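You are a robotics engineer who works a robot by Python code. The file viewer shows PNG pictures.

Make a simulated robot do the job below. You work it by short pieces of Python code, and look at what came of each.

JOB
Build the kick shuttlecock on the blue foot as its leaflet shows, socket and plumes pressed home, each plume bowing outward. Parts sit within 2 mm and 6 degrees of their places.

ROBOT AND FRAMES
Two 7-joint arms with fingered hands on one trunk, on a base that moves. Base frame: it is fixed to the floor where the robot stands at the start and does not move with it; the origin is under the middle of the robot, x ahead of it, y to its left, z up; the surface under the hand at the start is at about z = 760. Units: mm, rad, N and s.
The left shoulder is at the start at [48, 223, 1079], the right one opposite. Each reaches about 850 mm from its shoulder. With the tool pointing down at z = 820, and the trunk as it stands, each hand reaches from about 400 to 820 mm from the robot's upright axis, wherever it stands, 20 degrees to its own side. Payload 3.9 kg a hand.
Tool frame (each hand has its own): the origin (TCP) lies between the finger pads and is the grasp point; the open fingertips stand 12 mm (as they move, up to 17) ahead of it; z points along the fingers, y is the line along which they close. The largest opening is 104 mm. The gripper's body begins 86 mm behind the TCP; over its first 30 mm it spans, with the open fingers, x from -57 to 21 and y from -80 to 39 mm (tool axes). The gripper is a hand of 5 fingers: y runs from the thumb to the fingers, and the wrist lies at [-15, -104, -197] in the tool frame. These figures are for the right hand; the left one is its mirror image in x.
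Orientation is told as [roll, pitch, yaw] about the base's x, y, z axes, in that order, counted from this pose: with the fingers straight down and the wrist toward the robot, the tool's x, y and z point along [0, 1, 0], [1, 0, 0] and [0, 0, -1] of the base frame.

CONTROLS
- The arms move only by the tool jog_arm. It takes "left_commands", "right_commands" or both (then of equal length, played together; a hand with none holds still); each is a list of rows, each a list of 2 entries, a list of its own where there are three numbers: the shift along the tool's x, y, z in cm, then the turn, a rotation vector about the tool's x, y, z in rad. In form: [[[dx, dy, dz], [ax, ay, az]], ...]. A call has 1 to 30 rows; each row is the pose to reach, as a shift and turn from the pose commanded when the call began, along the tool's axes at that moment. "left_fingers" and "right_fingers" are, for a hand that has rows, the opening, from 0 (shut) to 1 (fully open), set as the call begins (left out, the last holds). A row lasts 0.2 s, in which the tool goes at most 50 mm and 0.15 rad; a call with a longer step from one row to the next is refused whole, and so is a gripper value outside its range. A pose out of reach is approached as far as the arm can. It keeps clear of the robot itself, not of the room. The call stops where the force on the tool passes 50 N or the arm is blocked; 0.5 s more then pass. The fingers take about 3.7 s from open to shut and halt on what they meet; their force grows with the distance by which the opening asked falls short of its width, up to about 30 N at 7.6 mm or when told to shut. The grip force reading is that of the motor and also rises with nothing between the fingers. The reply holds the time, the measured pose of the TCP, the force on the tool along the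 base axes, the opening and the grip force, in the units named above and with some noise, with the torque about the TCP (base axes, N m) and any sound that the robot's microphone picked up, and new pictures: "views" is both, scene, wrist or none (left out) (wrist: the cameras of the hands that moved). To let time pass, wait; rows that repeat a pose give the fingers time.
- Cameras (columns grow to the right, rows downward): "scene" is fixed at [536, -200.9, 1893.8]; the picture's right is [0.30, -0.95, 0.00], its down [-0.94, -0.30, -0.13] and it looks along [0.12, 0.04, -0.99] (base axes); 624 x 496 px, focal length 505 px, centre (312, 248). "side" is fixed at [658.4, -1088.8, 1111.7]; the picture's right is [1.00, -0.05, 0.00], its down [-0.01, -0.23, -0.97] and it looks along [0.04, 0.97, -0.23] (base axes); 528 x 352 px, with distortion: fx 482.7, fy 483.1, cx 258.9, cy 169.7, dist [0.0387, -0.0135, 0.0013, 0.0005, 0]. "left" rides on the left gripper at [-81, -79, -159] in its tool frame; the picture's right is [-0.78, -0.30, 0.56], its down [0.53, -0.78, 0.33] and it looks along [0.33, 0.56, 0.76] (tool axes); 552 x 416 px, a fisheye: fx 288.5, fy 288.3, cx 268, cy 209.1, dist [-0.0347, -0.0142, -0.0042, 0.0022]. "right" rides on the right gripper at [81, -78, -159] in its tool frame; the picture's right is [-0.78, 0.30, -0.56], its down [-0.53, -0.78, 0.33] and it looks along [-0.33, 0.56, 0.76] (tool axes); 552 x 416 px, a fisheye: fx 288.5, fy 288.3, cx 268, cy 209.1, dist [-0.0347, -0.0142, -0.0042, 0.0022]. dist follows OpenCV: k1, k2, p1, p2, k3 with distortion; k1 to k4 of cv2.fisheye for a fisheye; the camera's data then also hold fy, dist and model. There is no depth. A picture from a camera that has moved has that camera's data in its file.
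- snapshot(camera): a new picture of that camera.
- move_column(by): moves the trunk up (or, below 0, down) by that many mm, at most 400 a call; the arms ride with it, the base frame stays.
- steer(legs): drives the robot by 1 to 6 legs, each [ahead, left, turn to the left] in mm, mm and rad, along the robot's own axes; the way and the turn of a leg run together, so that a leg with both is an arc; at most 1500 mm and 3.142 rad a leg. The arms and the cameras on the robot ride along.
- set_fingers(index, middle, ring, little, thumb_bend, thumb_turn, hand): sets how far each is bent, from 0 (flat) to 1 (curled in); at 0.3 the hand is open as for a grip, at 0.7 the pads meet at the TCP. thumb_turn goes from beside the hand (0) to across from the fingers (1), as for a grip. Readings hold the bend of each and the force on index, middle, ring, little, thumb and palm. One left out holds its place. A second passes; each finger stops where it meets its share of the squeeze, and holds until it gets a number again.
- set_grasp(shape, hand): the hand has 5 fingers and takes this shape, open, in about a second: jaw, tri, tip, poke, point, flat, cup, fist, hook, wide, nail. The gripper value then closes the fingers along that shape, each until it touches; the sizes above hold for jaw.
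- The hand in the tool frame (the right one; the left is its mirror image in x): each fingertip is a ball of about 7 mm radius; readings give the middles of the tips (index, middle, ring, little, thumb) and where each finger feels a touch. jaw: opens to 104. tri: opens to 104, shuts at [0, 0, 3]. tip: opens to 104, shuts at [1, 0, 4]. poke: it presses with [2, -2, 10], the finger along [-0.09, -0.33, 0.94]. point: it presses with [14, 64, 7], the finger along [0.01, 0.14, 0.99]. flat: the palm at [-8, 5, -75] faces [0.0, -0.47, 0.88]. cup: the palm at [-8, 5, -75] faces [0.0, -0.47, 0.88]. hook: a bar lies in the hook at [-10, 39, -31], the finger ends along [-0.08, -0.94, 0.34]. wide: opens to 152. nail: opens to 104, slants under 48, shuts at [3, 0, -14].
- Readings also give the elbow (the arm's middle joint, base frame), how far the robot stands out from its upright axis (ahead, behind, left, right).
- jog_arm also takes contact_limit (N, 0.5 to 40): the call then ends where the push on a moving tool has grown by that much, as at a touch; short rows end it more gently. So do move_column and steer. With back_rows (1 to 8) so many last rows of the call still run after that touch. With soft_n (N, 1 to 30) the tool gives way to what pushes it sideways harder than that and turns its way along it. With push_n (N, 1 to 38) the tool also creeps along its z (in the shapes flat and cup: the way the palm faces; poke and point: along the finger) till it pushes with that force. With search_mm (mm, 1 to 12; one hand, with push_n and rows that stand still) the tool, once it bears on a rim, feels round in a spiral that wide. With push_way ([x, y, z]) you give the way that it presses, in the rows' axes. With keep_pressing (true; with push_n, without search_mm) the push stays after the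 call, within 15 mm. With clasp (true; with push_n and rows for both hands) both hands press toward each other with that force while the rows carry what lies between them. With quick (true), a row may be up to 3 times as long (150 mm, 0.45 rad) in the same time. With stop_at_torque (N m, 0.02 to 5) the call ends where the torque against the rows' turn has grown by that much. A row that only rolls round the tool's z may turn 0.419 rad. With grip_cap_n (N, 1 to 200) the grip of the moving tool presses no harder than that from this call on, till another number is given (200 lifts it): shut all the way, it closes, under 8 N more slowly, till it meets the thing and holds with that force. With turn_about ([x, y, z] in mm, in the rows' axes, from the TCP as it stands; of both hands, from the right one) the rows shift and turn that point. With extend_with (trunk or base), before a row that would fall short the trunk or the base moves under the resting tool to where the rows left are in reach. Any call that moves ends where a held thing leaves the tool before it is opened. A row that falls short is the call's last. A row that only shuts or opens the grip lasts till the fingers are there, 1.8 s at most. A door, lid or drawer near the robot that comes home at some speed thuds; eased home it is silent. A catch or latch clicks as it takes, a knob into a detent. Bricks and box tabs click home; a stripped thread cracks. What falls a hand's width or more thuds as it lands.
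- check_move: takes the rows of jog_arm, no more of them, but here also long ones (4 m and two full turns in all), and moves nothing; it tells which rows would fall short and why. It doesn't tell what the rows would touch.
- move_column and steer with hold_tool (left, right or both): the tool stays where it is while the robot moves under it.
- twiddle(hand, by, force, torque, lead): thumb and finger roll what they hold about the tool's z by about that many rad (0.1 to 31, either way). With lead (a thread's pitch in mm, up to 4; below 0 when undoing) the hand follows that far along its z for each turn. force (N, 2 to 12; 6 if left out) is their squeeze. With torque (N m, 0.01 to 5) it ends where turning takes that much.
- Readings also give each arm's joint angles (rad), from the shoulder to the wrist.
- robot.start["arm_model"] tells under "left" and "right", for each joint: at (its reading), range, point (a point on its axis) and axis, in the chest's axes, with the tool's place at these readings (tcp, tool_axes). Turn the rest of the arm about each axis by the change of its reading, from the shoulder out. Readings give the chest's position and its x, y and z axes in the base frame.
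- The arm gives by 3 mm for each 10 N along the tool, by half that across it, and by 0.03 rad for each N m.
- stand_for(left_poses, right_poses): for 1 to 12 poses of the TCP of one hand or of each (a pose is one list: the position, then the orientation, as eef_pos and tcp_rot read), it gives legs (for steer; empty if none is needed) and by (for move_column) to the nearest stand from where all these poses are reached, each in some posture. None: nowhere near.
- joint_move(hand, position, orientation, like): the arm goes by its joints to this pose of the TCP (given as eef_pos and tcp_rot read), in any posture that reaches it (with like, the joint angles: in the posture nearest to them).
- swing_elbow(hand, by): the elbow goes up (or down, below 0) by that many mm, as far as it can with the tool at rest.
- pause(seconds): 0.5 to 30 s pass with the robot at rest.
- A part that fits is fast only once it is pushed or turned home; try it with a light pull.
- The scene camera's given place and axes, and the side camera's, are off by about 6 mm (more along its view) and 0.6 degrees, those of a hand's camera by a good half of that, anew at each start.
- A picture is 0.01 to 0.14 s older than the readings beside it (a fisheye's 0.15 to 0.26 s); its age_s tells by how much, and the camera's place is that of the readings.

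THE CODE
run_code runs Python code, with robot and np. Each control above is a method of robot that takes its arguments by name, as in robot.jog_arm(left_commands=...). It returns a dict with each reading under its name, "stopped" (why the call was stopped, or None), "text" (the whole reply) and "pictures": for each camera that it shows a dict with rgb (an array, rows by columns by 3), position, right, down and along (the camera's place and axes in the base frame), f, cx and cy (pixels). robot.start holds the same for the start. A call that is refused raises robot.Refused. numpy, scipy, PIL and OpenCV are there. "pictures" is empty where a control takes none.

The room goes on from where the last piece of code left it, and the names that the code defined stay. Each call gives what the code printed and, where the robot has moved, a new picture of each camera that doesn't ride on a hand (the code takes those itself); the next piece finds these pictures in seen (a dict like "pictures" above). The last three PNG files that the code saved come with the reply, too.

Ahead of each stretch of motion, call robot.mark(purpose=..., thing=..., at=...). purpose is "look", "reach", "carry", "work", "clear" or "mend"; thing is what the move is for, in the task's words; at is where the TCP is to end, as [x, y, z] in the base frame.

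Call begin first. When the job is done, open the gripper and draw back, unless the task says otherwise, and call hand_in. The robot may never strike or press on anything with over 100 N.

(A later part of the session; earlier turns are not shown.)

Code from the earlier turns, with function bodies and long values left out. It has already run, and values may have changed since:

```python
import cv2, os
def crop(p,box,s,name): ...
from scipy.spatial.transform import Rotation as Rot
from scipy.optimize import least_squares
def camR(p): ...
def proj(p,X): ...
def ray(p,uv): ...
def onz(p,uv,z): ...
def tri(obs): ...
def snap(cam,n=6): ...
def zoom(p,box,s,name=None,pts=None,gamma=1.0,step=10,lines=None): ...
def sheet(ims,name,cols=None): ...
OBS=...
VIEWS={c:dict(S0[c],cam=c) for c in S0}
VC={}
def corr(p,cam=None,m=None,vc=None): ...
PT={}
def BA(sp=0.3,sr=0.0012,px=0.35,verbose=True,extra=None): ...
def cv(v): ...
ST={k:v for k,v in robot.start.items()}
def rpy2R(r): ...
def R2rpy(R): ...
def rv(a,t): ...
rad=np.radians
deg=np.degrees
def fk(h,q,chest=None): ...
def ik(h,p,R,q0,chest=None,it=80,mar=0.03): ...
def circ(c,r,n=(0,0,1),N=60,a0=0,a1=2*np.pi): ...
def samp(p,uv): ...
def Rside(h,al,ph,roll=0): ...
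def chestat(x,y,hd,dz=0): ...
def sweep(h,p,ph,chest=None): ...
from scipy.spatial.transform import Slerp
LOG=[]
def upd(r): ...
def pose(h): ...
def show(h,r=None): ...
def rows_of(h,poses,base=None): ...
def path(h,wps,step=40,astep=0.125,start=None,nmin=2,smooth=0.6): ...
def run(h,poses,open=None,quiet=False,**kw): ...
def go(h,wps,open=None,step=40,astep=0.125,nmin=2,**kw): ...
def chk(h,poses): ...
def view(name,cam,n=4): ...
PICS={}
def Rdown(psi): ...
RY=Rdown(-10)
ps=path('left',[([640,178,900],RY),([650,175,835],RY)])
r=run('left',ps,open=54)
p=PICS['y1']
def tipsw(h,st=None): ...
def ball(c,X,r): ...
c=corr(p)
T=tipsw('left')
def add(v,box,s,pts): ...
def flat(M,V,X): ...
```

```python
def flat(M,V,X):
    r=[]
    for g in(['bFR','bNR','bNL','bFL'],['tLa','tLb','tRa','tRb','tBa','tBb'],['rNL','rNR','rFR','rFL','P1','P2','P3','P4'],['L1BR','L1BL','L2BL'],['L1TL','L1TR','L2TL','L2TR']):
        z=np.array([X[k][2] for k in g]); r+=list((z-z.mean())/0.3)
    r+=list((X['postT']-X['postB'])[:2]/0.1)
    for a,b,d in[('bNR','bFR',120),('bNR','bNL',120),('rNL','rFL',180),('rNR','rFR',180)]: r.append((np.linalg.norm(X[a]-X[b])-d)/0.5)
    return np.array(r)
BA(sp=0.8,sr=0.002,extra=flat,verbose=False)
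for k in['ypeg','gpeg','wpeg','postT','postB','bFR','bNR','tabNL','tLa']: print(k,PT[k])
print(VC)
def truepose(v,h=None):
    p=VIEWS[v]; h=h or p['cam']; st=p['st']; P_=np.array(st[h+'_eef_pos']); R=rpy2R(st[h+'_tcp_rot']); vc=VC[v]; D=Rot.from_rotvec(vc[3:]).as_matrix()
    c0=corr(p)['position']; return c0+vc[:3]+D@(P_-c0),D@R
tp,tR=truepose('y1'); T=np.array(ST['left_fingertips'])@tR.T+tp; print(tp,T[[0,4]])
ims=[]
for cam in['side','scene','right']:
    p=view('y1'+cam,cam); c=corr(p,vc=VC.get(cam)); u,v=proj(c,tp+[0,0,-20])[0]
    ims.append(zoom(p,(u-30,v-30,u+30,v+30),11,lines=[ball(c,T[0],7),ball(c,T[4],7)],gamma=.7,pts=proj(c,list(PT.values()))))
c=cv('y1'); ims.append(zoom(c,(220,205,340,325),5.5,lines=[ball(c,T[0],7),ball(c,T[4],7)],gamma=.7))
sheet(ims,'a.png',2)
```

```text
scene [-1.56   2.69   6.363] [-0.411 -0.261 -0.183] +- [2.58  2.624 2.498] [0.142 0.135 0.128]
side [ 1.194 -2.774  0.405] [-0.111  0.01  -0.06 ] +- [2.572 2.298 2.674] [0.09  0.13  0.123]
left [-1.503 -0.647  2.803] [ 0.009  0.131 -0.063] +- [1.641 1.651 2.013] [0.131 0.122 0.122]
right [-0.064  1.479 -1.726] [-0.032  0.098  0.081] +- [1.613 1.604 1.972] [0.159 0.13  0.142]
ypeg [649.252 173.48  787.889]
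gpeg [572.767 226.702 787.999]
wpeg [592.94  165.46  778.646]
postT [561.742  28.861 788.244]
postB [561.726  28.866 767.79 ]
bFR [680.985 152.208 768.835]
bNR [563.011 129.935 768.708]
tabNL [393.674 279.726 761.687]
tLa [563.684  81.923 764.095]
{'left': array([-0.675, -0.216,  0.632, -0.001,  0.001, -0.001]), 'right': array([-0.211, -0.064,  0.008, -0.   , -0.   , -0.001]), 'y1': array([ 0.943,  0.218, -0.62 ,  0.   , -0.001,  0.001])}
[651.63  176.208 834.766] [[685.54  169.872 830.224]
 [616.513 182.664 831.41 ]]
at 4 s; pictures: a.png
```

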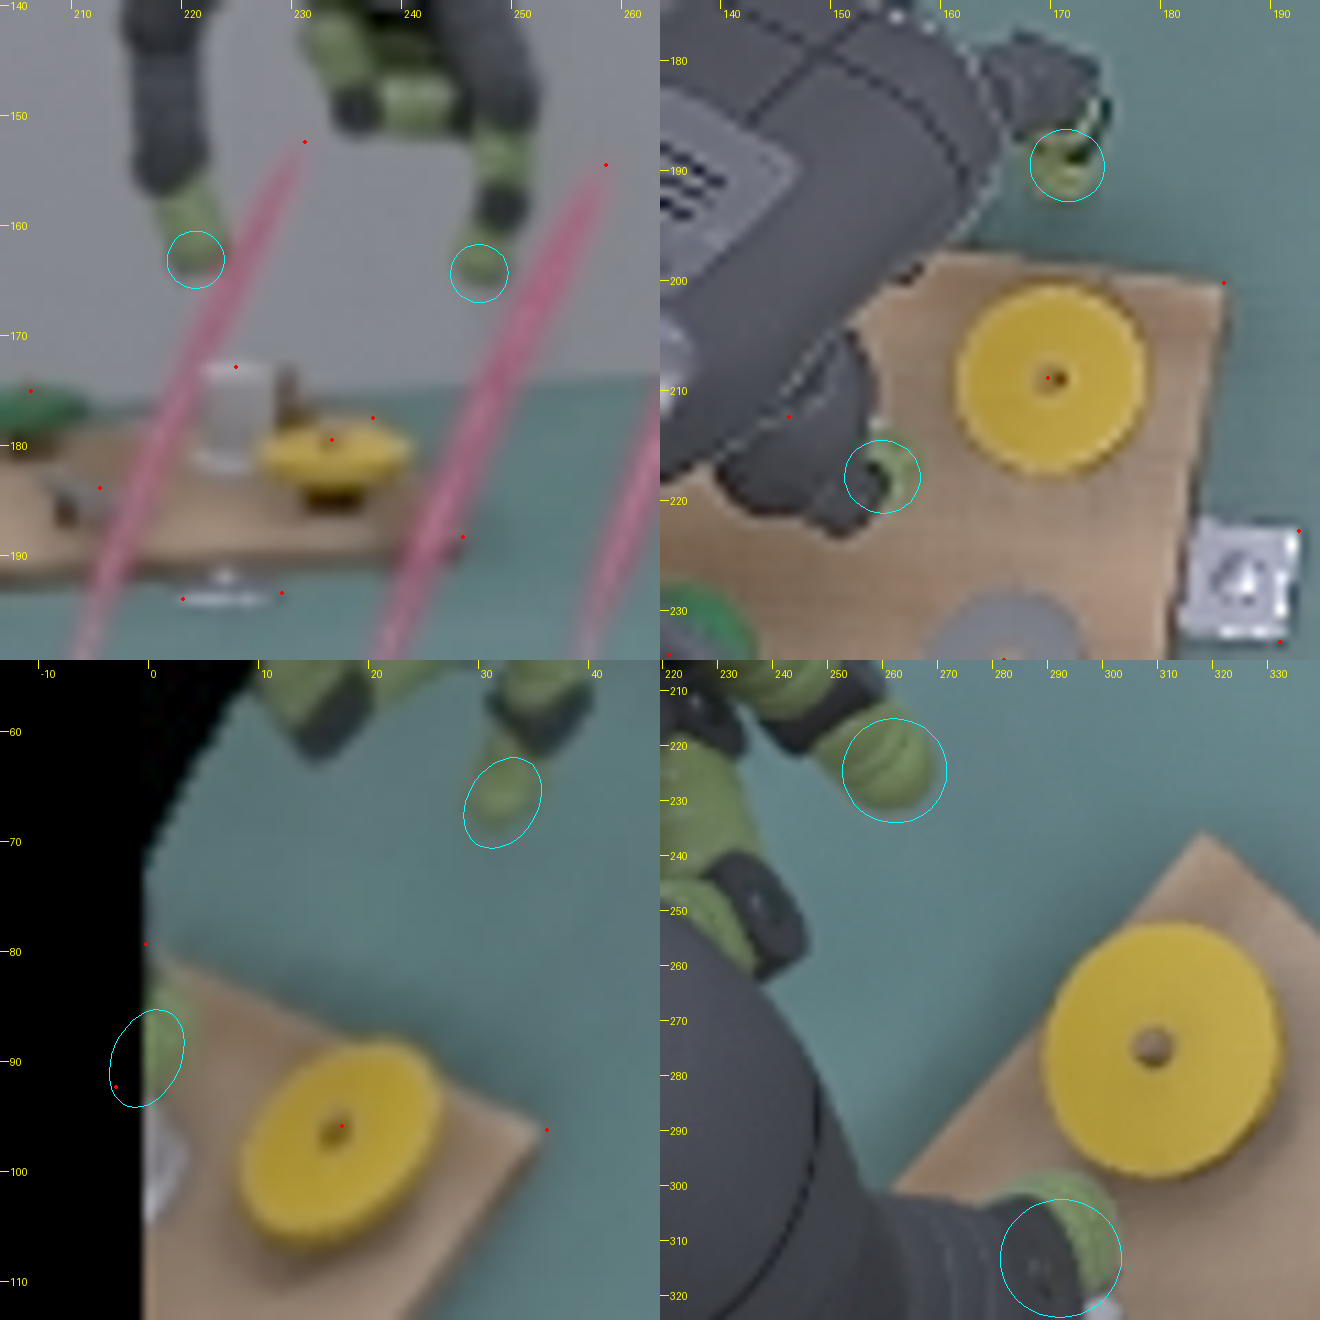

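```python
OBS['y1i']={'side':(247.2,163.4),'scene':(171.5,189.6),'right':(32.3,65.6),'y1':(261.2,223.8)}
OBS['y1t']={'side':(221.5,162.1),'scene':(155.1,217.3),'y1':(291.8,308.2)}
TIPOBS=[('y1i','y1',0),('y1t','y1',4)]
def toolpose(v,M,V):
    p=VIEWS[v]; h=p['cam']; st=p['st']; P_=np.array(st[h+'_eef_pos']); R=rpy2R(st[h+'_tcp_rot']); vc=V[v]; D=Rot.from_rotvec(vc[3:]).as_matrix()
    c0=corr(p,m=M[h])['position']; return c0+vc[:3]+D@(P_-c0),D@R
def extra(M,V,X):
    r=list(flat(M,V,X)); r.append((X['tabNL'][2]-760)/1.5)
    for k,v,i in TIPOBS:
        tp,tR=toolpose(v,M,V); r+=list((tR.T@(X[k]-tp)-np.array(VIEWS[v]['st'][VIEWS[v]['cam']+'_fingertips'][i]))/1.2)
    return np.array(r)
BA(sp=0.8,sr=0.002,extra=extra,verbose=False)
for k in['ypeg','gpeg','wpeg','postT','postB','bFR','bNR','tabNL','tLa','sockT','P1']: print(k,PT[k])
print(VC); tp,tR=truepose('y1'); print(tp,[tR.T@(PT[k]-tp) for k in('y1i','y1t')])
def edges(c,curve,center=None,w=3.0):
    # subpixel edge points along the normals of a projected closed/open curve
    uv=proj(c,curve); t=np.gradient(uv,axis=0); n=np.stack([t[:,1],-t[:,0]],1); n/=np.linalg.norm(n,axis=1)[:,None]
    s=np.arange(-w,w+.01,.125); g=np.linalg.norm(samp(c,uv[:,None]+(s[None,:,None]+.6)*n[:,None])-samp(c,uv[:,None]+(s[None,:,None]-.6)*n[:,None]),axis=-1)
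    m=g.max(1,keepdims=True); k=g.argmax(1); wt=np.maximum(g-0.6*m,0)*(np.abs(s[None]-s[k][:,None])<1.5); o=(wt*s).sum(1)/np.maximum(wt.sum(1),1e-9)
    return uv+o[:,None]*n,n,m[:,0]
def sil(c,C,r,n,th,N=48):
    n=np.array(n,float)/np.linalg.norm(n); top=circ(C,r,n,N,0,2*np.pi*(1-1/N)); out=((top-C)*(c['position']-top)).sum(1)>0
    return top-np.outer(out*th,n)
def fitdisc(cs,C,r,th,n=(0,0,1),free=(1,1,1,1,0,0,0),masks=None,w=3,prior=None):
    x=np.r_[C,r,th,n[0]/n[2],n[1]/n[2]].astype(float); fr=np.array(free,bool)
    for it in range(4):
        E=[edges(c,sil(c,x[:3],x[3],[x[5],x[6],1],x[4]),w=w if it<2 else 2) for c in cs]
        def f(y):
            z=x.copy(); z[fr]=y; r_=[]
            for i,(c,(e,nn,g)) in enumerate(zip(cs,E)):
                S=sil(c,z[:3],z[3],[z[5],z[6],1],z[4]); d=((proj(c,S)-e)*nn).sum(1)*(g>12)
                if masks and masks[i] is not None: d=d*masks[i](e)
                r_.append(d)
            if prior: r_.append(prior(z))
            return np.concatenate(r_)
        s=least_squares(f,x[fr],loss='soft_l1',f_scale=.3); x[fr]=s.x
    return x,np.sqrt(np.mean(s.fun**2))
cs=[cv('y1'),cv('left'),cv('scene')]
Y,e=fitdisc(cs+[cv('right')],PT['ypeg']-[0,0,3],19,3,free=(1,1,1,1,1,0,0)); print('yellow',Y,e)
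G,e=fitdisc(cs,PT['gpeg']-[0,0,3],15,3,free=(1,1,1,1,1,0,0)); print('green',G,e)
W,e=fitdisc(cs,PT['wpeg'],16,1.5,n=(.38,.13,1),free=(1,1,1,1,0,1,1)); print('washer',W,e,deg(np.arctan(np.hypot(W[5],W[6]))),deg(np.arctan2(W[6],W[5])))
F,e=fitdisc(cs+[cv('right')],PT['postB'],20,4,free=(1,1,1,1,1,0,0)); print('foot',F,e)
c=cv('y1'); zoom(c,(270,195,552,416),5,'a.png',lines=[proj(c,sil(c,x[:3],x[3],[x[5],x[6],1],x[4])) for x in(Y,G,W,F)])
```

```text
scene [-2.1    2.383  7.298] [-0.451 -0.276 -0.205] +- [2.486 2.513 2.195] [0.137 0.129 0.118]
side [ 1.127 -1.583  0.61 ] [-0.142 -0.011 -0.034] +- [2.524 1.944 2.569] [0.085 0.117 0.12 ]
left [-1.079  1.096  4.002] [-0.027  0.151 -0.069] +- [0.822 0.847 0.977] [0.123 0.119 0.117]
right [-1.378  1.906 -1.101] [-0.042  0.081  0.043] +- [1.344 1.353 1.35 ] [0.156 0.127 0.135]
ypeg [648.678 174.642 785.698]
gpeg [572.023 227.894 785.965]
wpeg [592.235 166.559 776.606]
postT [561.043  29.717 786.217]
postB [561.026  29.721 765.722]
bFR [680.376 153.298 766.717]
bNR [562.297 130.987 766.581]
tabNL [392.741 280.792 759.715]
tLa [562.936  82.868 762.043]
sockT [624.438 218.809 793.624]
P1 [ 592.543 -113.513  778.049]
{'left': array([-0.639, -0.192,  0.808, -0.001,  0.001, -0.001]), 'right': array([-0.286,  0.028, -0.136, -0.   , -0.   , -0.   ]), 'y1': array([ 0.979,  0.084, -0.509,  0.   , -0.001,  0.001])}
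[651.653 176.086 834.875] [array([ 0.252, 33.642,  4.456]), array([ -0.814, -34.28 ,   2.436])]
yellow [648.563 174.576 784.21   18.921   0.677   0.      0.   ] 0.2071085547914838
green [571.665 227.101 783.414  14.856   4.232   0.      0.   ] 0.37613907830384685
washer [592.393 167.33  774.948  16.239   1.5     0.348   0.155] 0.2781533837716465 20.847926797530025 24.046314582379654
foot [561.071  29.515 764.572  20.516   0.839   0.      0.   ] 0.33872067859041577
at 4 s; pictures: a.png
```

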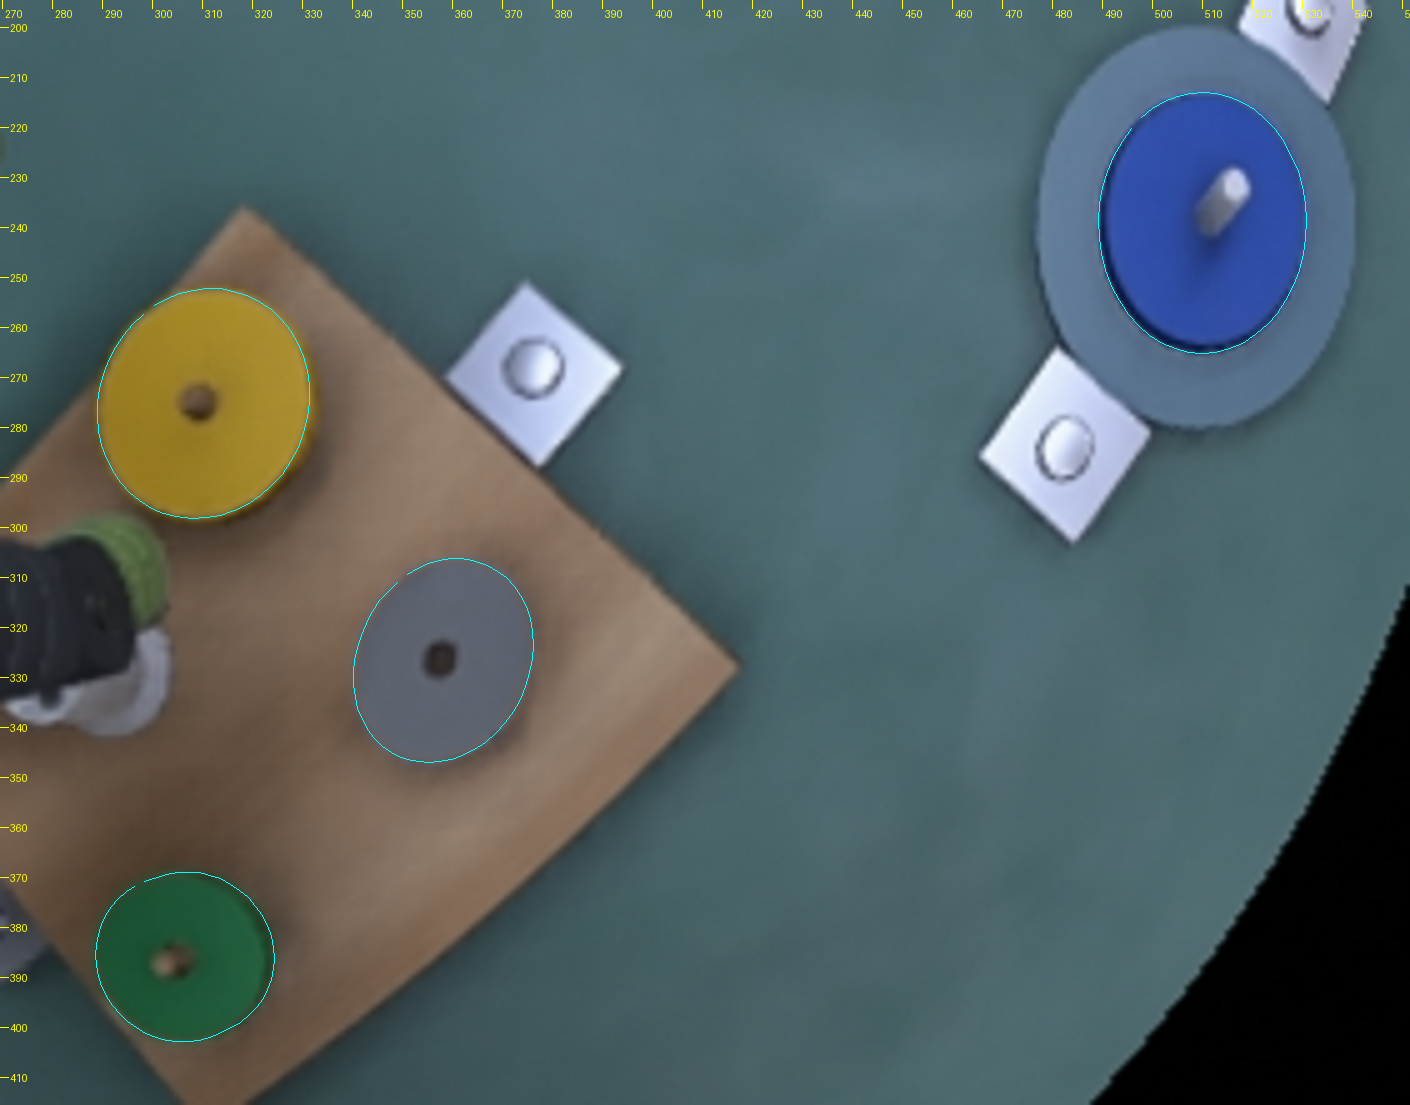

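```python
robot.mark(purpose='reach',thing='yellow disc',at=[648,174.2,786])
r=go('left',[([647.9,174.1,786.0],RY)],open=46,step=20)
p=view('y2','left'); c=corr(p,vc=VC['y1']); T=tipsw('left')+VC['y1'][:3]
s=view('y2s','side'); cs_=corr(s); u,v=proj(cs_,Y[:3])[0]
sheet([zoom(p,(220,200,340,320),7,lines=[proj(c,circ(Y[:3],19)),proj(c,circ(Y[:3]-[0,0,5],19)),ball(c,T[0],6.5),ball(c,T[4],7)],gamma=.8),zoom(s,(u-25,v-25,u+25,v+25),14,gamma=.7)],'a.png')
```

```text
stopped: None | t 5.4 {"left joints allow a turn about the tool's z of": [1.396, -1.92]}
left pos [646.1, 174.2, 788.7] rot [  0.1   0.1 -10. ] F [0.5, 0.0, -0.6] T [0.01, 0.01, -0.02] w 45.4 gf 0.0 ff [0.0, 0.0, 0.0, 0.1, 0.0, 0.0]
  idx [-0.4, 30.1, 4.3] thumb [1.0, -31.5, 3.6] q [1.218, 0.579, -1.073, 1.414, 0.798, -1.154, 0.578] elbow [305.1, 388.8, 956.2]
at 5 s; pictures: scene, side, a.png
```

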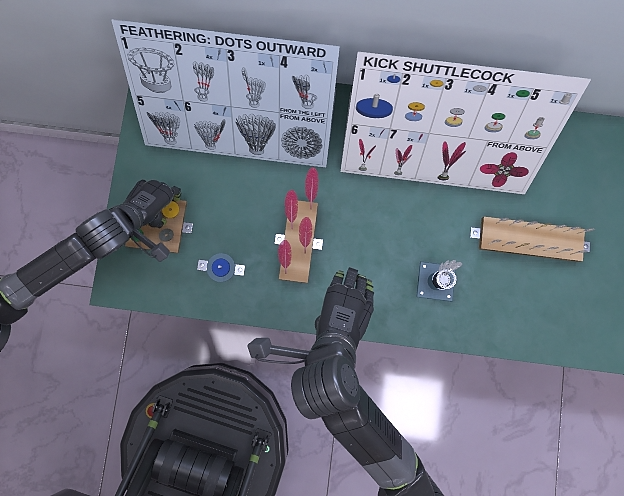

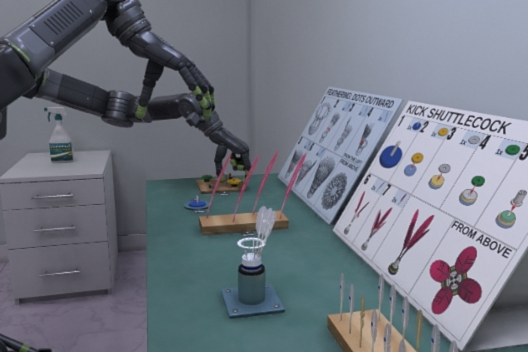

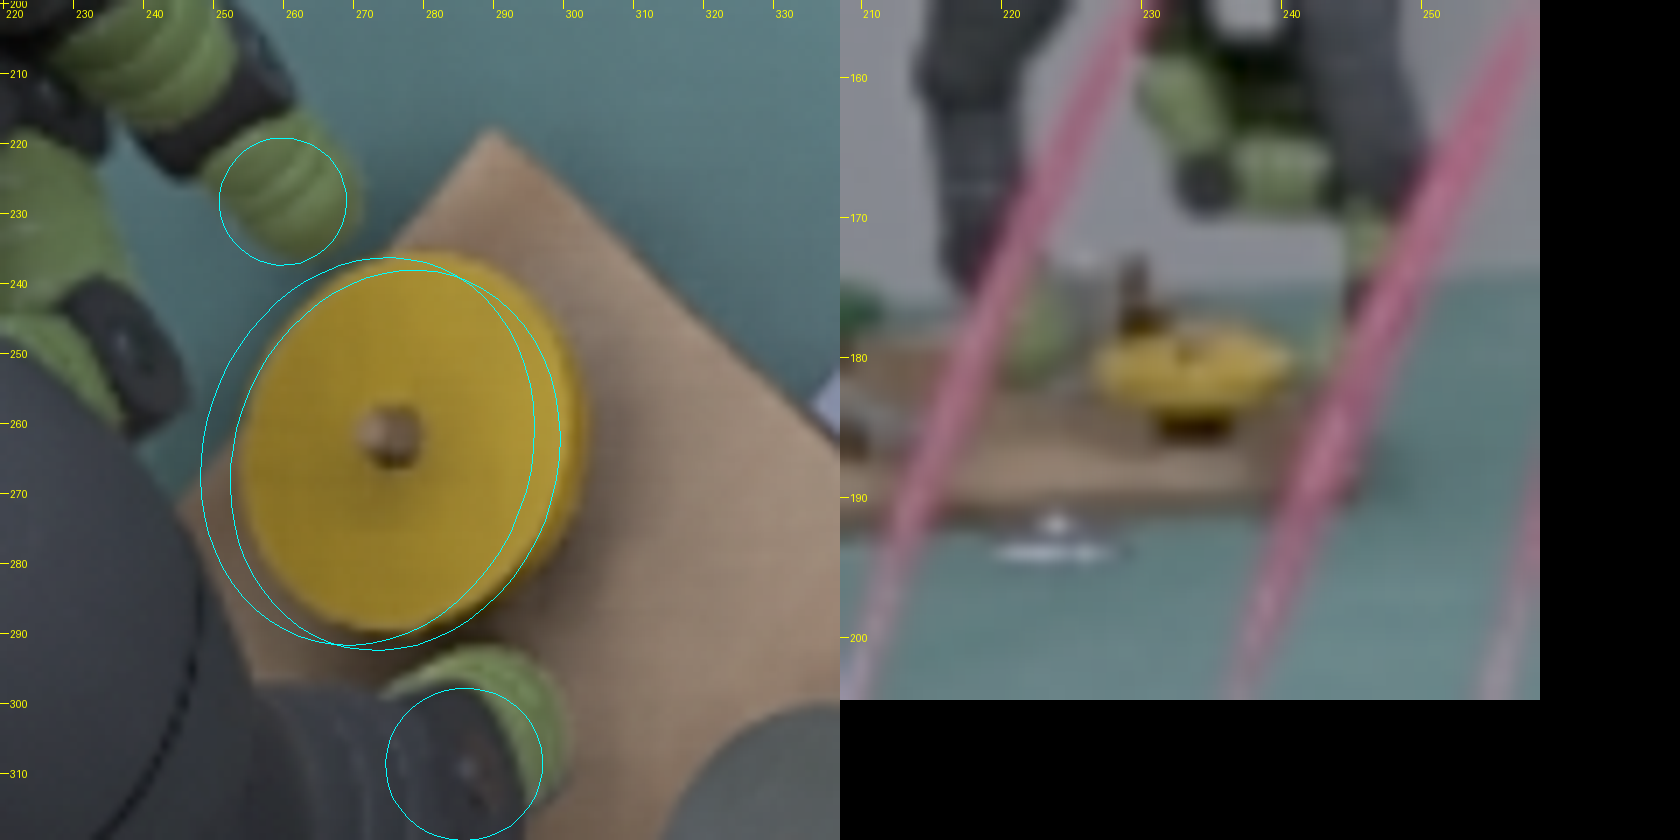

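```python
def mount(h):
    p=robot.start['pictures'][h]; P_=np.array(robot.start[h+'_eef_pos']); R=rpy2R(robot.start[h+'_tcp_rot'])
    U,_,Vt=np.linalg.svd(camR(p)); return R.T@(p['position']-P_),R.T@U@Vt
MO={h:mount(h) for h in('left','right')}; print(MO)
def tcp_from_pic(p):
    t,Rm=MO[p['cam']]; U,_,Vt=np.linalg.svd(camR(p)); R=U@Vt@Rm.T; return p['position']-R@t,R
for k in('y1','y2'):
    a,b=tcp_from_pic(PICS[k]); print(k,a,deg(R2rpy(b)),PICS[k]['st']['left_eef_pos'],PICS[k]['age_s'])
p=view('y3','left'); a,b=tcp_from_pic(p); print(a,deg(R2rpy(b)),p['age_s'],np.abs(p['f32']-PICS['y2']['f32']).mean())
c=corr(p,vc=VC['y1']); T=np.array(ST['left_fingertips'])@b.T+a+VC['y1'][:3]
s=view('y3s','side')
sheet([zoom(p,(220,200,340,320),7,lines=[proj(c,circ(Y[:3],19)),proj(c,circ(Y[:3]-[0,0,5],19)),ball(c,T[0],6.5),ball(c,T[4],7)],gamma=.8),zoom(s,(u-25,v-25,u+25,v+25),14,gamma=.7)],'a.png')
print(LOG[-1]['text'])
```

```text
{'left': (array([ -81.958,  -78.116, -158.062]), array([[-0.775,  0.535,  0.336],
       [-0.294, -0.776,  0.558],
       [ 0.559,  0.334,  0.759]])), 'right': (array([  82.635,  -77.235, -158.363]), array([[-0.776, -0.535, -0.335],
       [ 0.295, -0.777,  0.557],
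       [-0.558,  0.333,  0.76 ]]))}
y1 [649.763 175.403 837.075] [ -0.017   0.25  -10.076] [650.6, 175.9, 835.3] 0.22
y2 [646.736 172.299 786.959] [ -0.083   0.34  -10.119] [646.1, 174.2, 788.7] 0.219
[646.736 172.299 786.959] [ -0.083   0.34  -10.119] 0.219 2.2326097
clock: 5.4
left_eef_pos: [646.1, 174.2, 788.7]
left_tcp_rot: [0.001, 0.002, -0.174]
left_ft_force: [0.5, 0.0, -0.6]
left_ft_torque: [0.01, 0.01, -0.02]
left_grip_width: 45.4
left_grasp_force: 0.0
left_shape: tip
left_bend: [0.52, 0.93, 0.95, 0.96, 0.54, 1.0]
left_finger forces: [0.0, 0.0, 0.0, 0.1, 0.0, 0.0]
left_fingertips: [[-0.4, 30.1, 4.3], [9.5, -4.0, -47.0], [24.6, -7.8, -55.3], [35.7, -7.3, -61.3], [1.0, -31.5, 3.6]]
left_joint angles: [1.218, 0.579, -1.073, 1.414, 0.798, -1.154, 0.578]
left_elbow: [305.1, 388.8, 956.2]
right_eef_pos: [547.6, -229.7, 1013.7]
right_tcp_rot: [0.001, 0.002, 0.001]
right_ft_force: [0.1, -0.2, 0.2]
right_ft_torque: [0.01, -0.01, 0.0]
right_grip_width: 103.7
right_grasp_force: 0.1
right_shape: jaw
right_bend: [0.3, 0.3, 0.3, 0.3, 0.3, 0.97]
right_finger forces: [0.0, 0.0, 0.0, 0.0, 0.0, 0.0]
right_fingertips: [[5.9, 58.1, 3.1], [-11.7, 59.4, 3.6], [-28.4, 59.0, 0.0], [-42.7, 56.8, -19.1], [0.6, -59.5, 2.2]]
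right_joint angles: [1.52, 0.796, -0.873, 1.833, -2.091, 1.735, -2.347]
right_elbow: [287.6, -446.1, 1048.1]
left joints allow a turn about the tool's z of: [1.396, -1.92]
trunk travel left (down, up): [-200.0, 191.0]
robot x, y, heading: [-1.3, -2.0, 0.003]
stands out: [698.0, 414.0, 467.0, 526.0]
chest position: [10.5, -1.1, 1081.3]
chest axes: [[0.991, 0.0, -0.1338], [0.0, 1.0, 0.0003], [0.1338, -0.0003, 0.991]]
at 5 s; pictures: a.png
```

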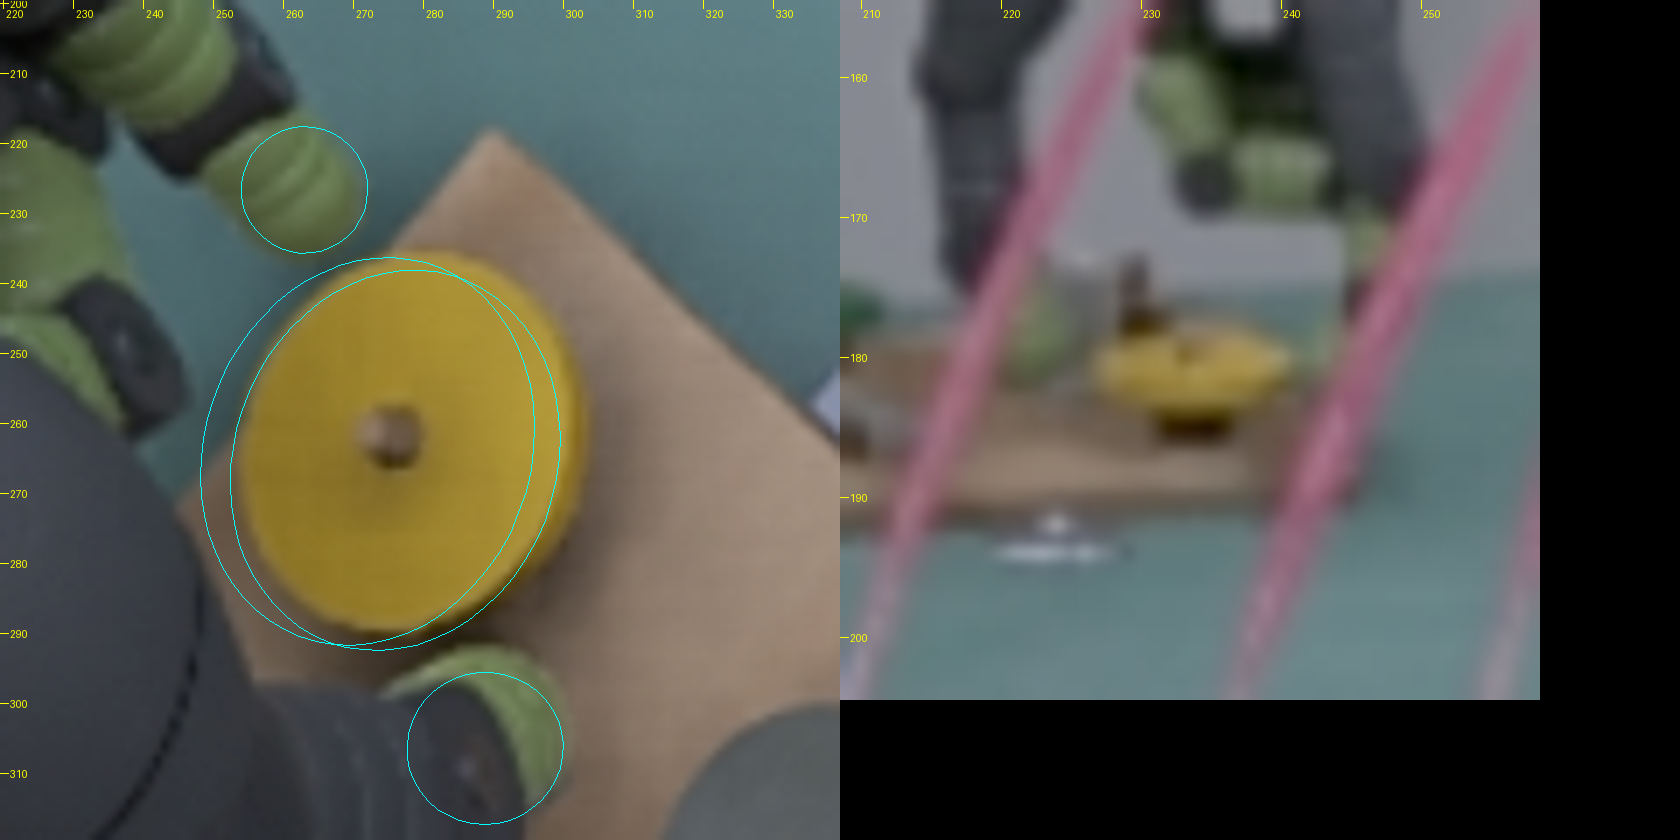

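```python
def seg(a,b,n=None,m=2.5):
    a,b=np.array(a,float),np.array(b,float); L=np.linalg.norm(b-a); n=n or int(np.clip(L/3,5,30)); t=np.linspace(m/L,1-m/L,n); return a+np.outer(t,b-a)
ex=np.array([np.cos(rad(10.6)),np.sin(rad(10.6)),0]); ey=np.array([-ex[1],ex[0],0]); ez=np.array([0,0,1.])
H,e=fitdisc([cv('y1'),cv('left'),cv('right'),cv('scene')],[561,29.6,763],32,0,free=(1,1,1,1,0,0,0)); print('holder',H,e)
def wire():
    w={}
    for a,b in[('bFR','bNR'),('bNR','bNL'),('bNL','bFL'),('bFL','bFR'),('tLa','tLb'),('tRa','tRb'),('tBa','tBb'),('rNL','rNR'),('rNR','rFR'),('rFR','rFL'),('rFL','rNL'),('L1BL','L1BR'),('L1BL','L1TL'),('L1TL','L1TR'),('L1BR','L1TR'),('L2BL','L2TL'),('L2TL','L2TR')]: w[a+b]=seg(PT[a],PT[b])
    for k,d in[('tLa',-1),('tLb',-1),('tRa',1),('tRb',1),('tBa',1),('tBb',1)]: w[k]=seg(PT[k],PT[k]+d*ey*20)
    w['holder']=circ(H[:3],H[3],N=48)
    return w
WIRE=wire(); WIRE['green']=circ(G[:3],G[3],N=30); WIRE['washer']=circ(W[:3],W[3],[W[5],W[6],1],N=30); WIRE['yellow']=circ(Y[:3],Y[3],N=36)
HANDPOLY=np.array([[0,255],[55,250],[120,190],[165,152],[205,152],[245,175],[278,215],[285,250],[305,290],[305,335],[245,348],[205,335],[180,320],[142,385],[140,416],[0,416]],np.float32)
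def visible(c,uv):
    ok=(uv[:,0]>4)&(uv[:,0]<c['rgb'].shape[1]-5)&(uv[:,1]>4)&(uv[:,1]<c['rgb'].shape[0]-5)
    if c['cam'] in('left','right'):
        ok&=np.hypot(uv[:,0]-268,uv[:,1]-209)<290
        poly=HANDPOLY if c['cam']=='left' else np.float32(np.c_[np.where(HANDPOLY[:,0]==0,552,543-HANDPOLY[:,0]),HANDPOLY[:,1]])
        ok&=np.array([cv2.pointPolygonTest(poly,(float(a),float(b)),False)<0 for a,b in uv])
    return ok
def pnp(p,vc0=None,sp=1.5,sr=0.003,keys=None,ws=(5,4,2.5,1.75,1.75),ret=False):
    vc=np.zeros(6) if vc0 is None else np.array(vc0,float)
    for w in ws:
        c=corr(p,vc=vc); Xs=[];Es=[];Ns=[];Ks=[]
        for k,cu in WIRE.items():
            if keys and k not in keys: continue
            e,n,g=edges(c,cu,w=w); d=cu-c['position']; ok=visible(c,proj(c,cu))&(g>12)&(d@c['along']>0.45*np.linalg.norm(d,axis=1))
            Xs.append(cu[ok]);Es.append(e[ok]);Ns.append(n[ok]);Ks+= [k]*ok.sum()
        Xs,Es,Ns=map(np.concatenate,(Xs,Es,Ns)); sc=max(.3,(w-1.5)/2)
        def f(v):
            d=((proj(corr(p,vc=v),Xs)-Es)*Ns).sum(1); d=np.sign(d)*sc*np.sqrt(np.log1p((d/sc)**2))
            return np.r_[d/0.8,v[:3]/sp,v[3:]/sr]
        vc=least_squares(f,vc,x_scale=[1,1,1,.003,.003,.003]).x
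    c=corr(p,vc=vc); d=((proj(c,Xs)-Es)*Ns).sum(1); c['vc']=vc; c['inl']=Es[np.abs(d)<.6]
    print('pnp',vc[:3],deg(vc[3:]),'n',len(d),'inl',(np.abs(d)<.6).mean().round(2),'med',np.median(np.abs(d)).round(2))
    return c
C1=pnp(PICS['y1'],VC['y1']); C3=pnp(PICS['y3'],[1,1.5,1])
print(C3['position']-C1['position'],deg(Rot.from_matrix(camR(C3)@camR(C1).T).as_rotvec()))
for c in(C1,C3): print(tcp_from_pic(c)[0])
zoom(C3,(0,0,552,416),2.5,'a.png',step=50,pts=C3['inl'])
for k in('y1','y3'):
    st=PICS[k]['st']; print(fk('left',st['left_joint angles'],(np.array(st['chest position']),np.array(st['chest axes']).T))[0])
```

```text
holder [561.161  29.585 763.795  31.868   0.      0.      0.   ] 0.378889812392719
pnp [ 1.138  0.04  -0.285] [ 0.047 -0.011  0.027] n 389 inl 0.93 med 0.15
Traceback (most recent call last):
  File "code17", line 37, in <module>
    C1=pnp(PICS['y1'],VC['y1']); C3=pnp(PICS['y3'],[1,1.5,1])
                                    ~~~^^^^^^^^^^^^^^^^^^^^^^
  File "code17", line 24, in pnp
    c=corr(p,vc=vc); Xs=[];Es=[];Ns=[];Ks=[]
  File "code6", line 20, in corr
    pos=pos+vc[:3]; R2=Rot.from_rotvec(vc[3:]).as_matrix()@R2
                       ~~~~~~~~~~~~~~~^^^^^^^^
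ValueError: Expected `rot_vec` to have shape (3,) or (N, 3), got (0,)
at 5 s; pictures: none, as the robot has not moved
```

```python
C3=pnp(PICS['y3'],[1,1.5,1,0,0,0])
print(C3['position']-C1['position'],deg(Rot.from_matrix(camR(C3)@camR(C1).T).as_rotvec()))
for c in(C1,C3): print(tcp_from_pic(c)[0])
zoom(C3,(0,0,552,416),2.5,'a.png',step=50,pts=C3['inl'])
for k in('y1','y3'):
    st=PICS[k]['st']; print(fk('left',st['left_joint angles'],(np.array(st['chest position']),np.array(st['chest axes']).T))[0])
```

```text
pnp [-0.341  1.423  4.884] [ 0.068 -0.023  0.104] n 293 inl 0.87 med 0.19
[ -4.282  -1.52  -44.737] [-0.028  0.088  0.035]
[652.739 177.705 833.737]
[648.174 176.162 788.83 ]
[648.486 175.112 836.669]
[644.568 173.339 787.722]
at 5 s; pictures: a.png
```

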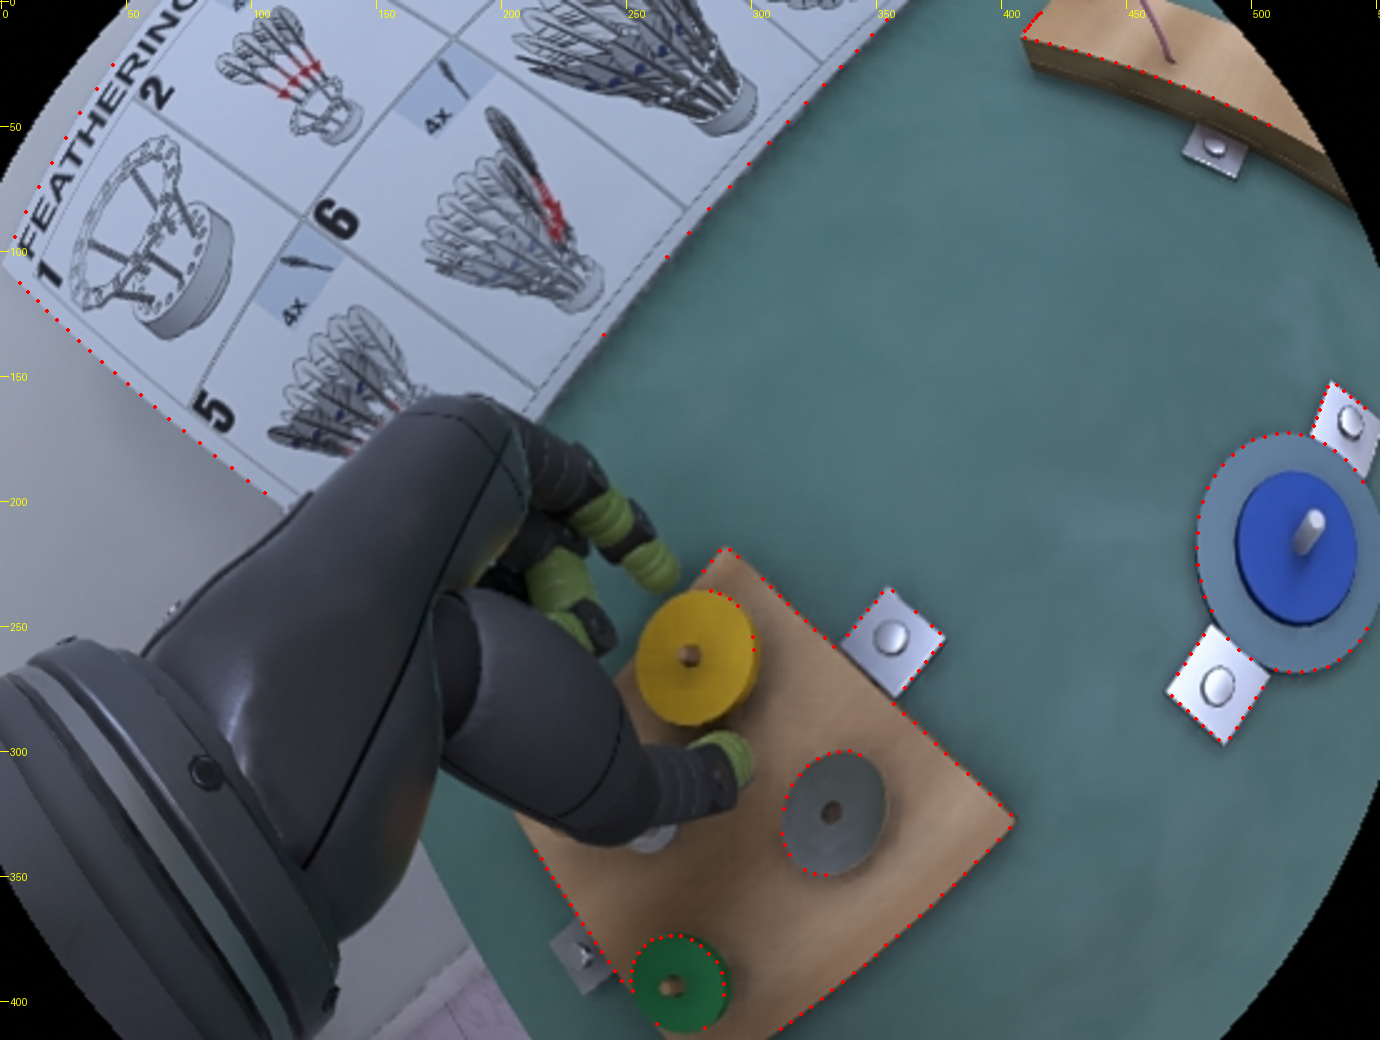

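```python
r=upd(robot.pause(seconds=0.5)); show('left',r); print(ST['chest position'])
p=view('y4','left'); print(tcp_from_pic(p)[0],p['position'],PICS['y3']['position'])
C4=pnp(p,[0,1.5,3,0,0,0]); print(C4['position']-C1['position'],C4['position']-C3['position'])
```

```text
stopped: None | t 5.9 {'left_mean force': [0.01, 0.5, -0.13], 'right_mean force': [-0.08, -0.67, -0.44]}
left pos [646.1, 174.3, 788.8] rot [  0.1   0.1 -10. ] F [0.1, -0.3, 1.4] T [-0.04, 0.03, -0.02] w 45.4 gf 0.0 ff [0.0, 0.0, 0.1, 0.0, 0.1, 0.0]
  idx [-0.4, 30.1, 4.3] thumb [1.0, -31.5, 3.6] q [1.218, 0.579, -1.073, 1.415, 0.798, -1.154, 0.578] elbow [305.1, 388.8, 956.2]
[10.5, -1.1, 1081.3]
[646.735 172.431 787.072] [556.4 105.5 945.7] [556.4 105.4 945.6]
pnp [-0.83   1.21   2.744] [ 0.059 -0.015  0.086] n 290 inl 0.87 med 0.2
[ -4.771  -1.633 -46.777] [-0.49  -0.112 -2.04 ]
at 6 s; pictures: scene, side
```

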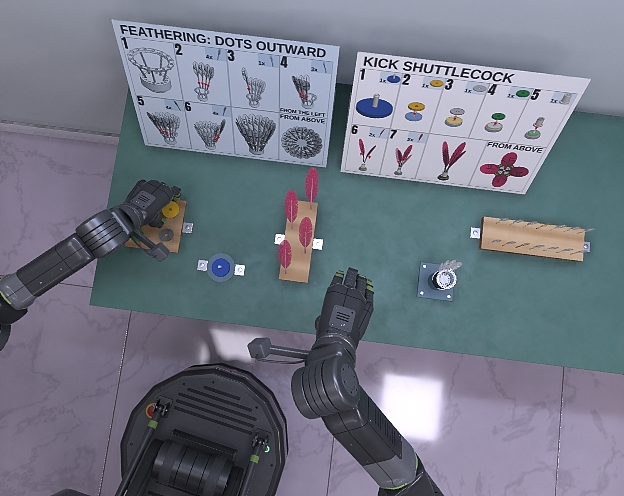

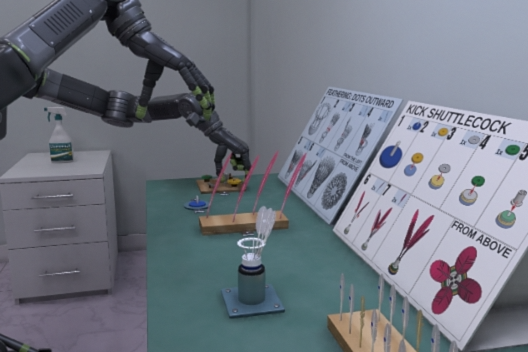

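```python
MO={'left':(np.array([-81,-78.6,-159.]),MO['left'][1]),'right':(np.array([81,-78.4,-159.]),MO['right'][1])}
def fixpose(p,st=None):
    h=p['cam']
    if h in MO:
        if st is not None: p['st']=st
        st=p['st']; R=rpy2R(st[h+'_tcp_rot']); p['position']=np.array(st[h+'_eef_pos'])+R@MO[h][0]; p['right'],p['down'],p['along']=(R@MO[h][1]).T
    return p
for h in('left','right'): fixpose(VIEWS[h],{k:v for k,v in robot.start.items() if k not in('pictures','arm_model','text')})
for k in('y1','y4','y1right'): fixpose(PICS[k])
VIEWS['y1']=PICS['y1']
def view(name,cam,n=4):
    p=snap(cam,n); p['cam']=cam; p['st']={k:v for k,v in ST.items() if k not in('pictures','arm_model','text')}; PICS[name]=fixpose(p); return p
BA(sp=0.3,sr=0.001,extra=extra,verbose=False)
for k in['ypeg','gpeg','wpeg','postT','postB','bFR','bNR','tabNL','tLa','sockT','P1']: print(k,PT[k])
print(VC); tp,tR=truepose('y1'); print(tp,[tR.T@(PT[k]-tp) for k in('y1i','y1t')])
def refit():
    global Y,G,W,F,H,WIRE
    cs=[cv('y1'),cv('left'),cv('scene')]
    Y,e=fitdisc(cs+[cv('right')],PT['ypeg']-[0,0,2],19,0.5); print('yellow',Y,e)
    G,e=fitdisc(cs,PT['gpeg']-[0,0,3],15,3,free=(1,1,1,1,1,0,0)); print('green',G,e)
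    W,e=fitdisc(cs,PT['wpeg'],16,1.5,n=(.38,.13,1),free=(1,1,1,1,0,1,1)); print('washer',W,e)
    H,e=fitdisc(cs+[cv('right')],PT['postB']-[0,0,2],32,0); print('holder',H,e)
    WIRE=wire(); WIRE['green']=circ(G[:3],G[3],N=30); WIRE['washer']=circ(W[:3],W[3],[W[5],W[6],1],N=30); WIRE['yellow']=circ(Y[:3],Y[3],N=36)
refit()
C4=pnp(PICS['y4']); T=tipsw('left')+C4['vc'][:3]
zoom(C4,(220,200,340,320),8,'a.png',lines=[proj(C4,circ(Y[:3],19)),proj(C4,circ(Y[:3]-[0,0,5],19)),ball(C4,T[0],6.5),ball(C4,T[4],7)],gamma=.8)
```

```text
scene [-1.64   2.518  6.896] [-0.476 -0.306 -0.227] +- [2.427 2.478 2.015] [0.131 0.126 0.107]
side [ 0.986 -1.745  0.353] [-0.138 -0.039 -0.024] +- [2.379 1.909 2.299] [0.084 0.111 0.11 ]
left [-0.605  0.071  2.855] [-0.103  0.265 -0.025] +- [0.785 0.809 0.948] [0.099 0.092 0.099]
right [-2.451  1.129 -1.035] [-0.034  0.062  0.034] +- [1.169 1.19  1.121] [0.141 0.104 0.114]
ypeg [647.876 174.587 786.009]
gpeg [571.196 227.818 786.308]
wpeg [591.418 166.457 777.008]
postT [560.305  29.59  786.541]
postB [560.287  29.594 766.021]
bFR [679.563 153.253 767.039]
bNR [561.502 130.895 766.912]
tabNL [391.816 280.931 759.894]
tLa [562.166  82.752 762.329]
sockT [623.658 218.781 793.972]
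P1 [ 591.873 -113.687  778.323]
{'left': array([-0.178, -0.013,  0.044, -0.   ,  0.001,  0.   ]), 'right': array([-0.035,  0.027, -0.026, -0.   , -0.   , -0.   ]), 'y1': array([ 0.221, -0.022, -0.004, -0.   , -0.   , -0.   ])}
[650.879 175.86  835.321] [array([ 0.419, 33.581,  4.55 ]), array([ -0.741, -34.334,   2.522])]
yellow [647.753 174.517 784.462  18.951   0.5     0.      0.   ] 0.21429478245500222
green [570.834 227.024 783.775  14.858   4.257   0.      0.   ] 0.3895673591033855
washer [591.593 167.236 775.344  16.24    1.5     0.351   0.156] 0.2514543254135735
holder [560.413  29.458 764.086  31.874   0.      0.      0.   ] 0.37656823799368677
pnp [-0.116 -0.237 -0.041] [ 0.036  0.039 -0.007] n 291 inl 0.87 med 0.19
at 6 s; pictures: a.png
```

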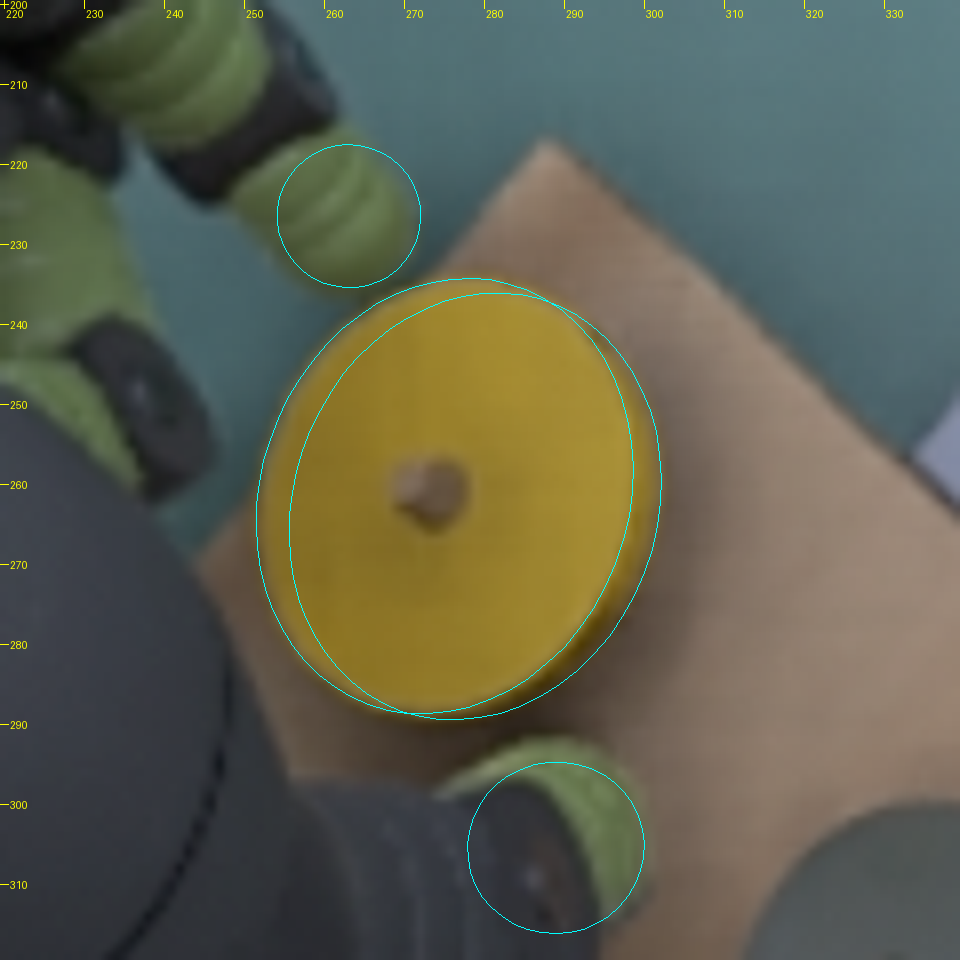

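```python
def nudge(h,p,R=None,n=2,**kw):
    p0,Rc=pose(h); R=Rc if R is None else R
    return run(h,[(np.array(p,float),R)]*n,**kw)
def grip(h,open=0,n=1,**kw):
    a={h+'_commands':[[[0,0,0],[0,0,0]]]*n,h+'_fingers':float(open/104)}
    r=upd(robot.jog_arm(**a,**kw)); show(h,r); return r
r=nudge('left',[648.2,174.5,785.6],n=1,open=42)
if abs(ST['left_eef_pos'][2]-785.6)<1.0:
    r=grip('left',0,grip_cap_n=10)
    p=view('y5','left'); c=pnp(p); T=tipsw('left')+c['vc'][:3]
    zoom(c,(220,200,340,320),8,'a.png',lines=[proj(c,circ(Y[:3],19)),ball(c,T[0],6.5),ball(c,T[4],7)],gamma=.8)
```

```text
stopped: None | t 6.6 {"left joints allow a turn about the tool's z of": [1.396, -1.92]}
left pos [648.5, 174.1, 784.3] rot [  0.1   0.1 -10. ] F [0.0, 0.4, -0.1] T [-0.01, -0.04, -0.03] w 41.5 gf 0.1 ff [0.0, 0.1, 0.1, 0.0, 0.0, 0.0]
  idx [0.1, 27.8, 4.7] thumb [0.1, -28.0, 2.7] q [1.215, 0.574, -1.073, 1.401, 0.796, -1.145, 0.572] elbow [303.7, 386.4, 954.3]
at 7 s; pictures: scene, side
```

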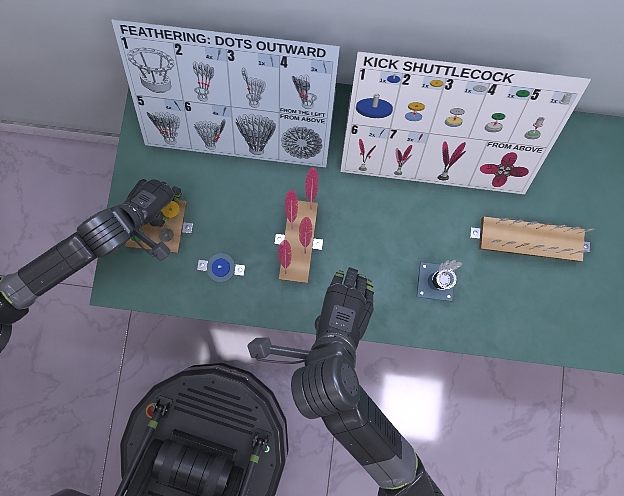

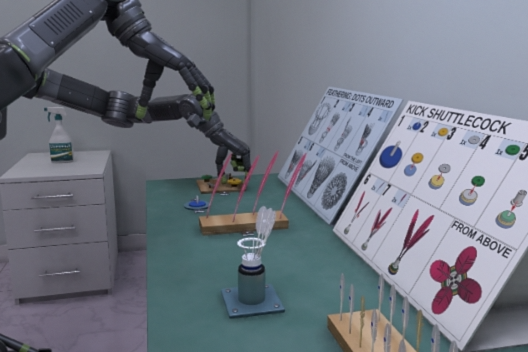

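```python
r=grip('left',0,grip_cap_n=10)
p=view('y5','left'); c=pnp(p); T=tipsw('left')+c['vc'][:3]
zoom(c,(220,200,340,320),8,'a.png',lines=[proj(c,circ(Y[:3],19)),ball(c,T[0],6.5),ball(c,T[4],7)],gamma=.8)
```

```text
stopped: None | t 8.0 {'left_mean force': [-0.34, 0.02, 0.2], 'left_touch': [[0.1, 19.0, 4.0], None, None, None, [0.2, -18.5, 3.4]], 'right_mean force': [-0.17, 0.22, -0.14], "left joints allow a turn about the tool's z of": [1.396, -1.92]}
left pos [648.2, 174.0, 784.3] rot [  0.1   0.1 -10. ] F [-1.3, 0.7, -0.3] T [-0.01, 0.05, 0.0] w 32.4 gf 10.3 ff [8.9, 0.1, 0.1, 0.1, 9.6, 0.1]
  idx [0.6, 22.7, 4.1] thumb [-0.2, -23.3, 2.8] q [1.215, 0.574, -1.073, 1.401, 0.796, -1.145, 0.574] elbow [303.7, 386.4, 954.3]
pnp [-0.229  0.438  1.298] [0.018 0.073 0.012] n 281 inl 0.88 med 0.19
at 8 s; pictures: scene, side, a.png
```

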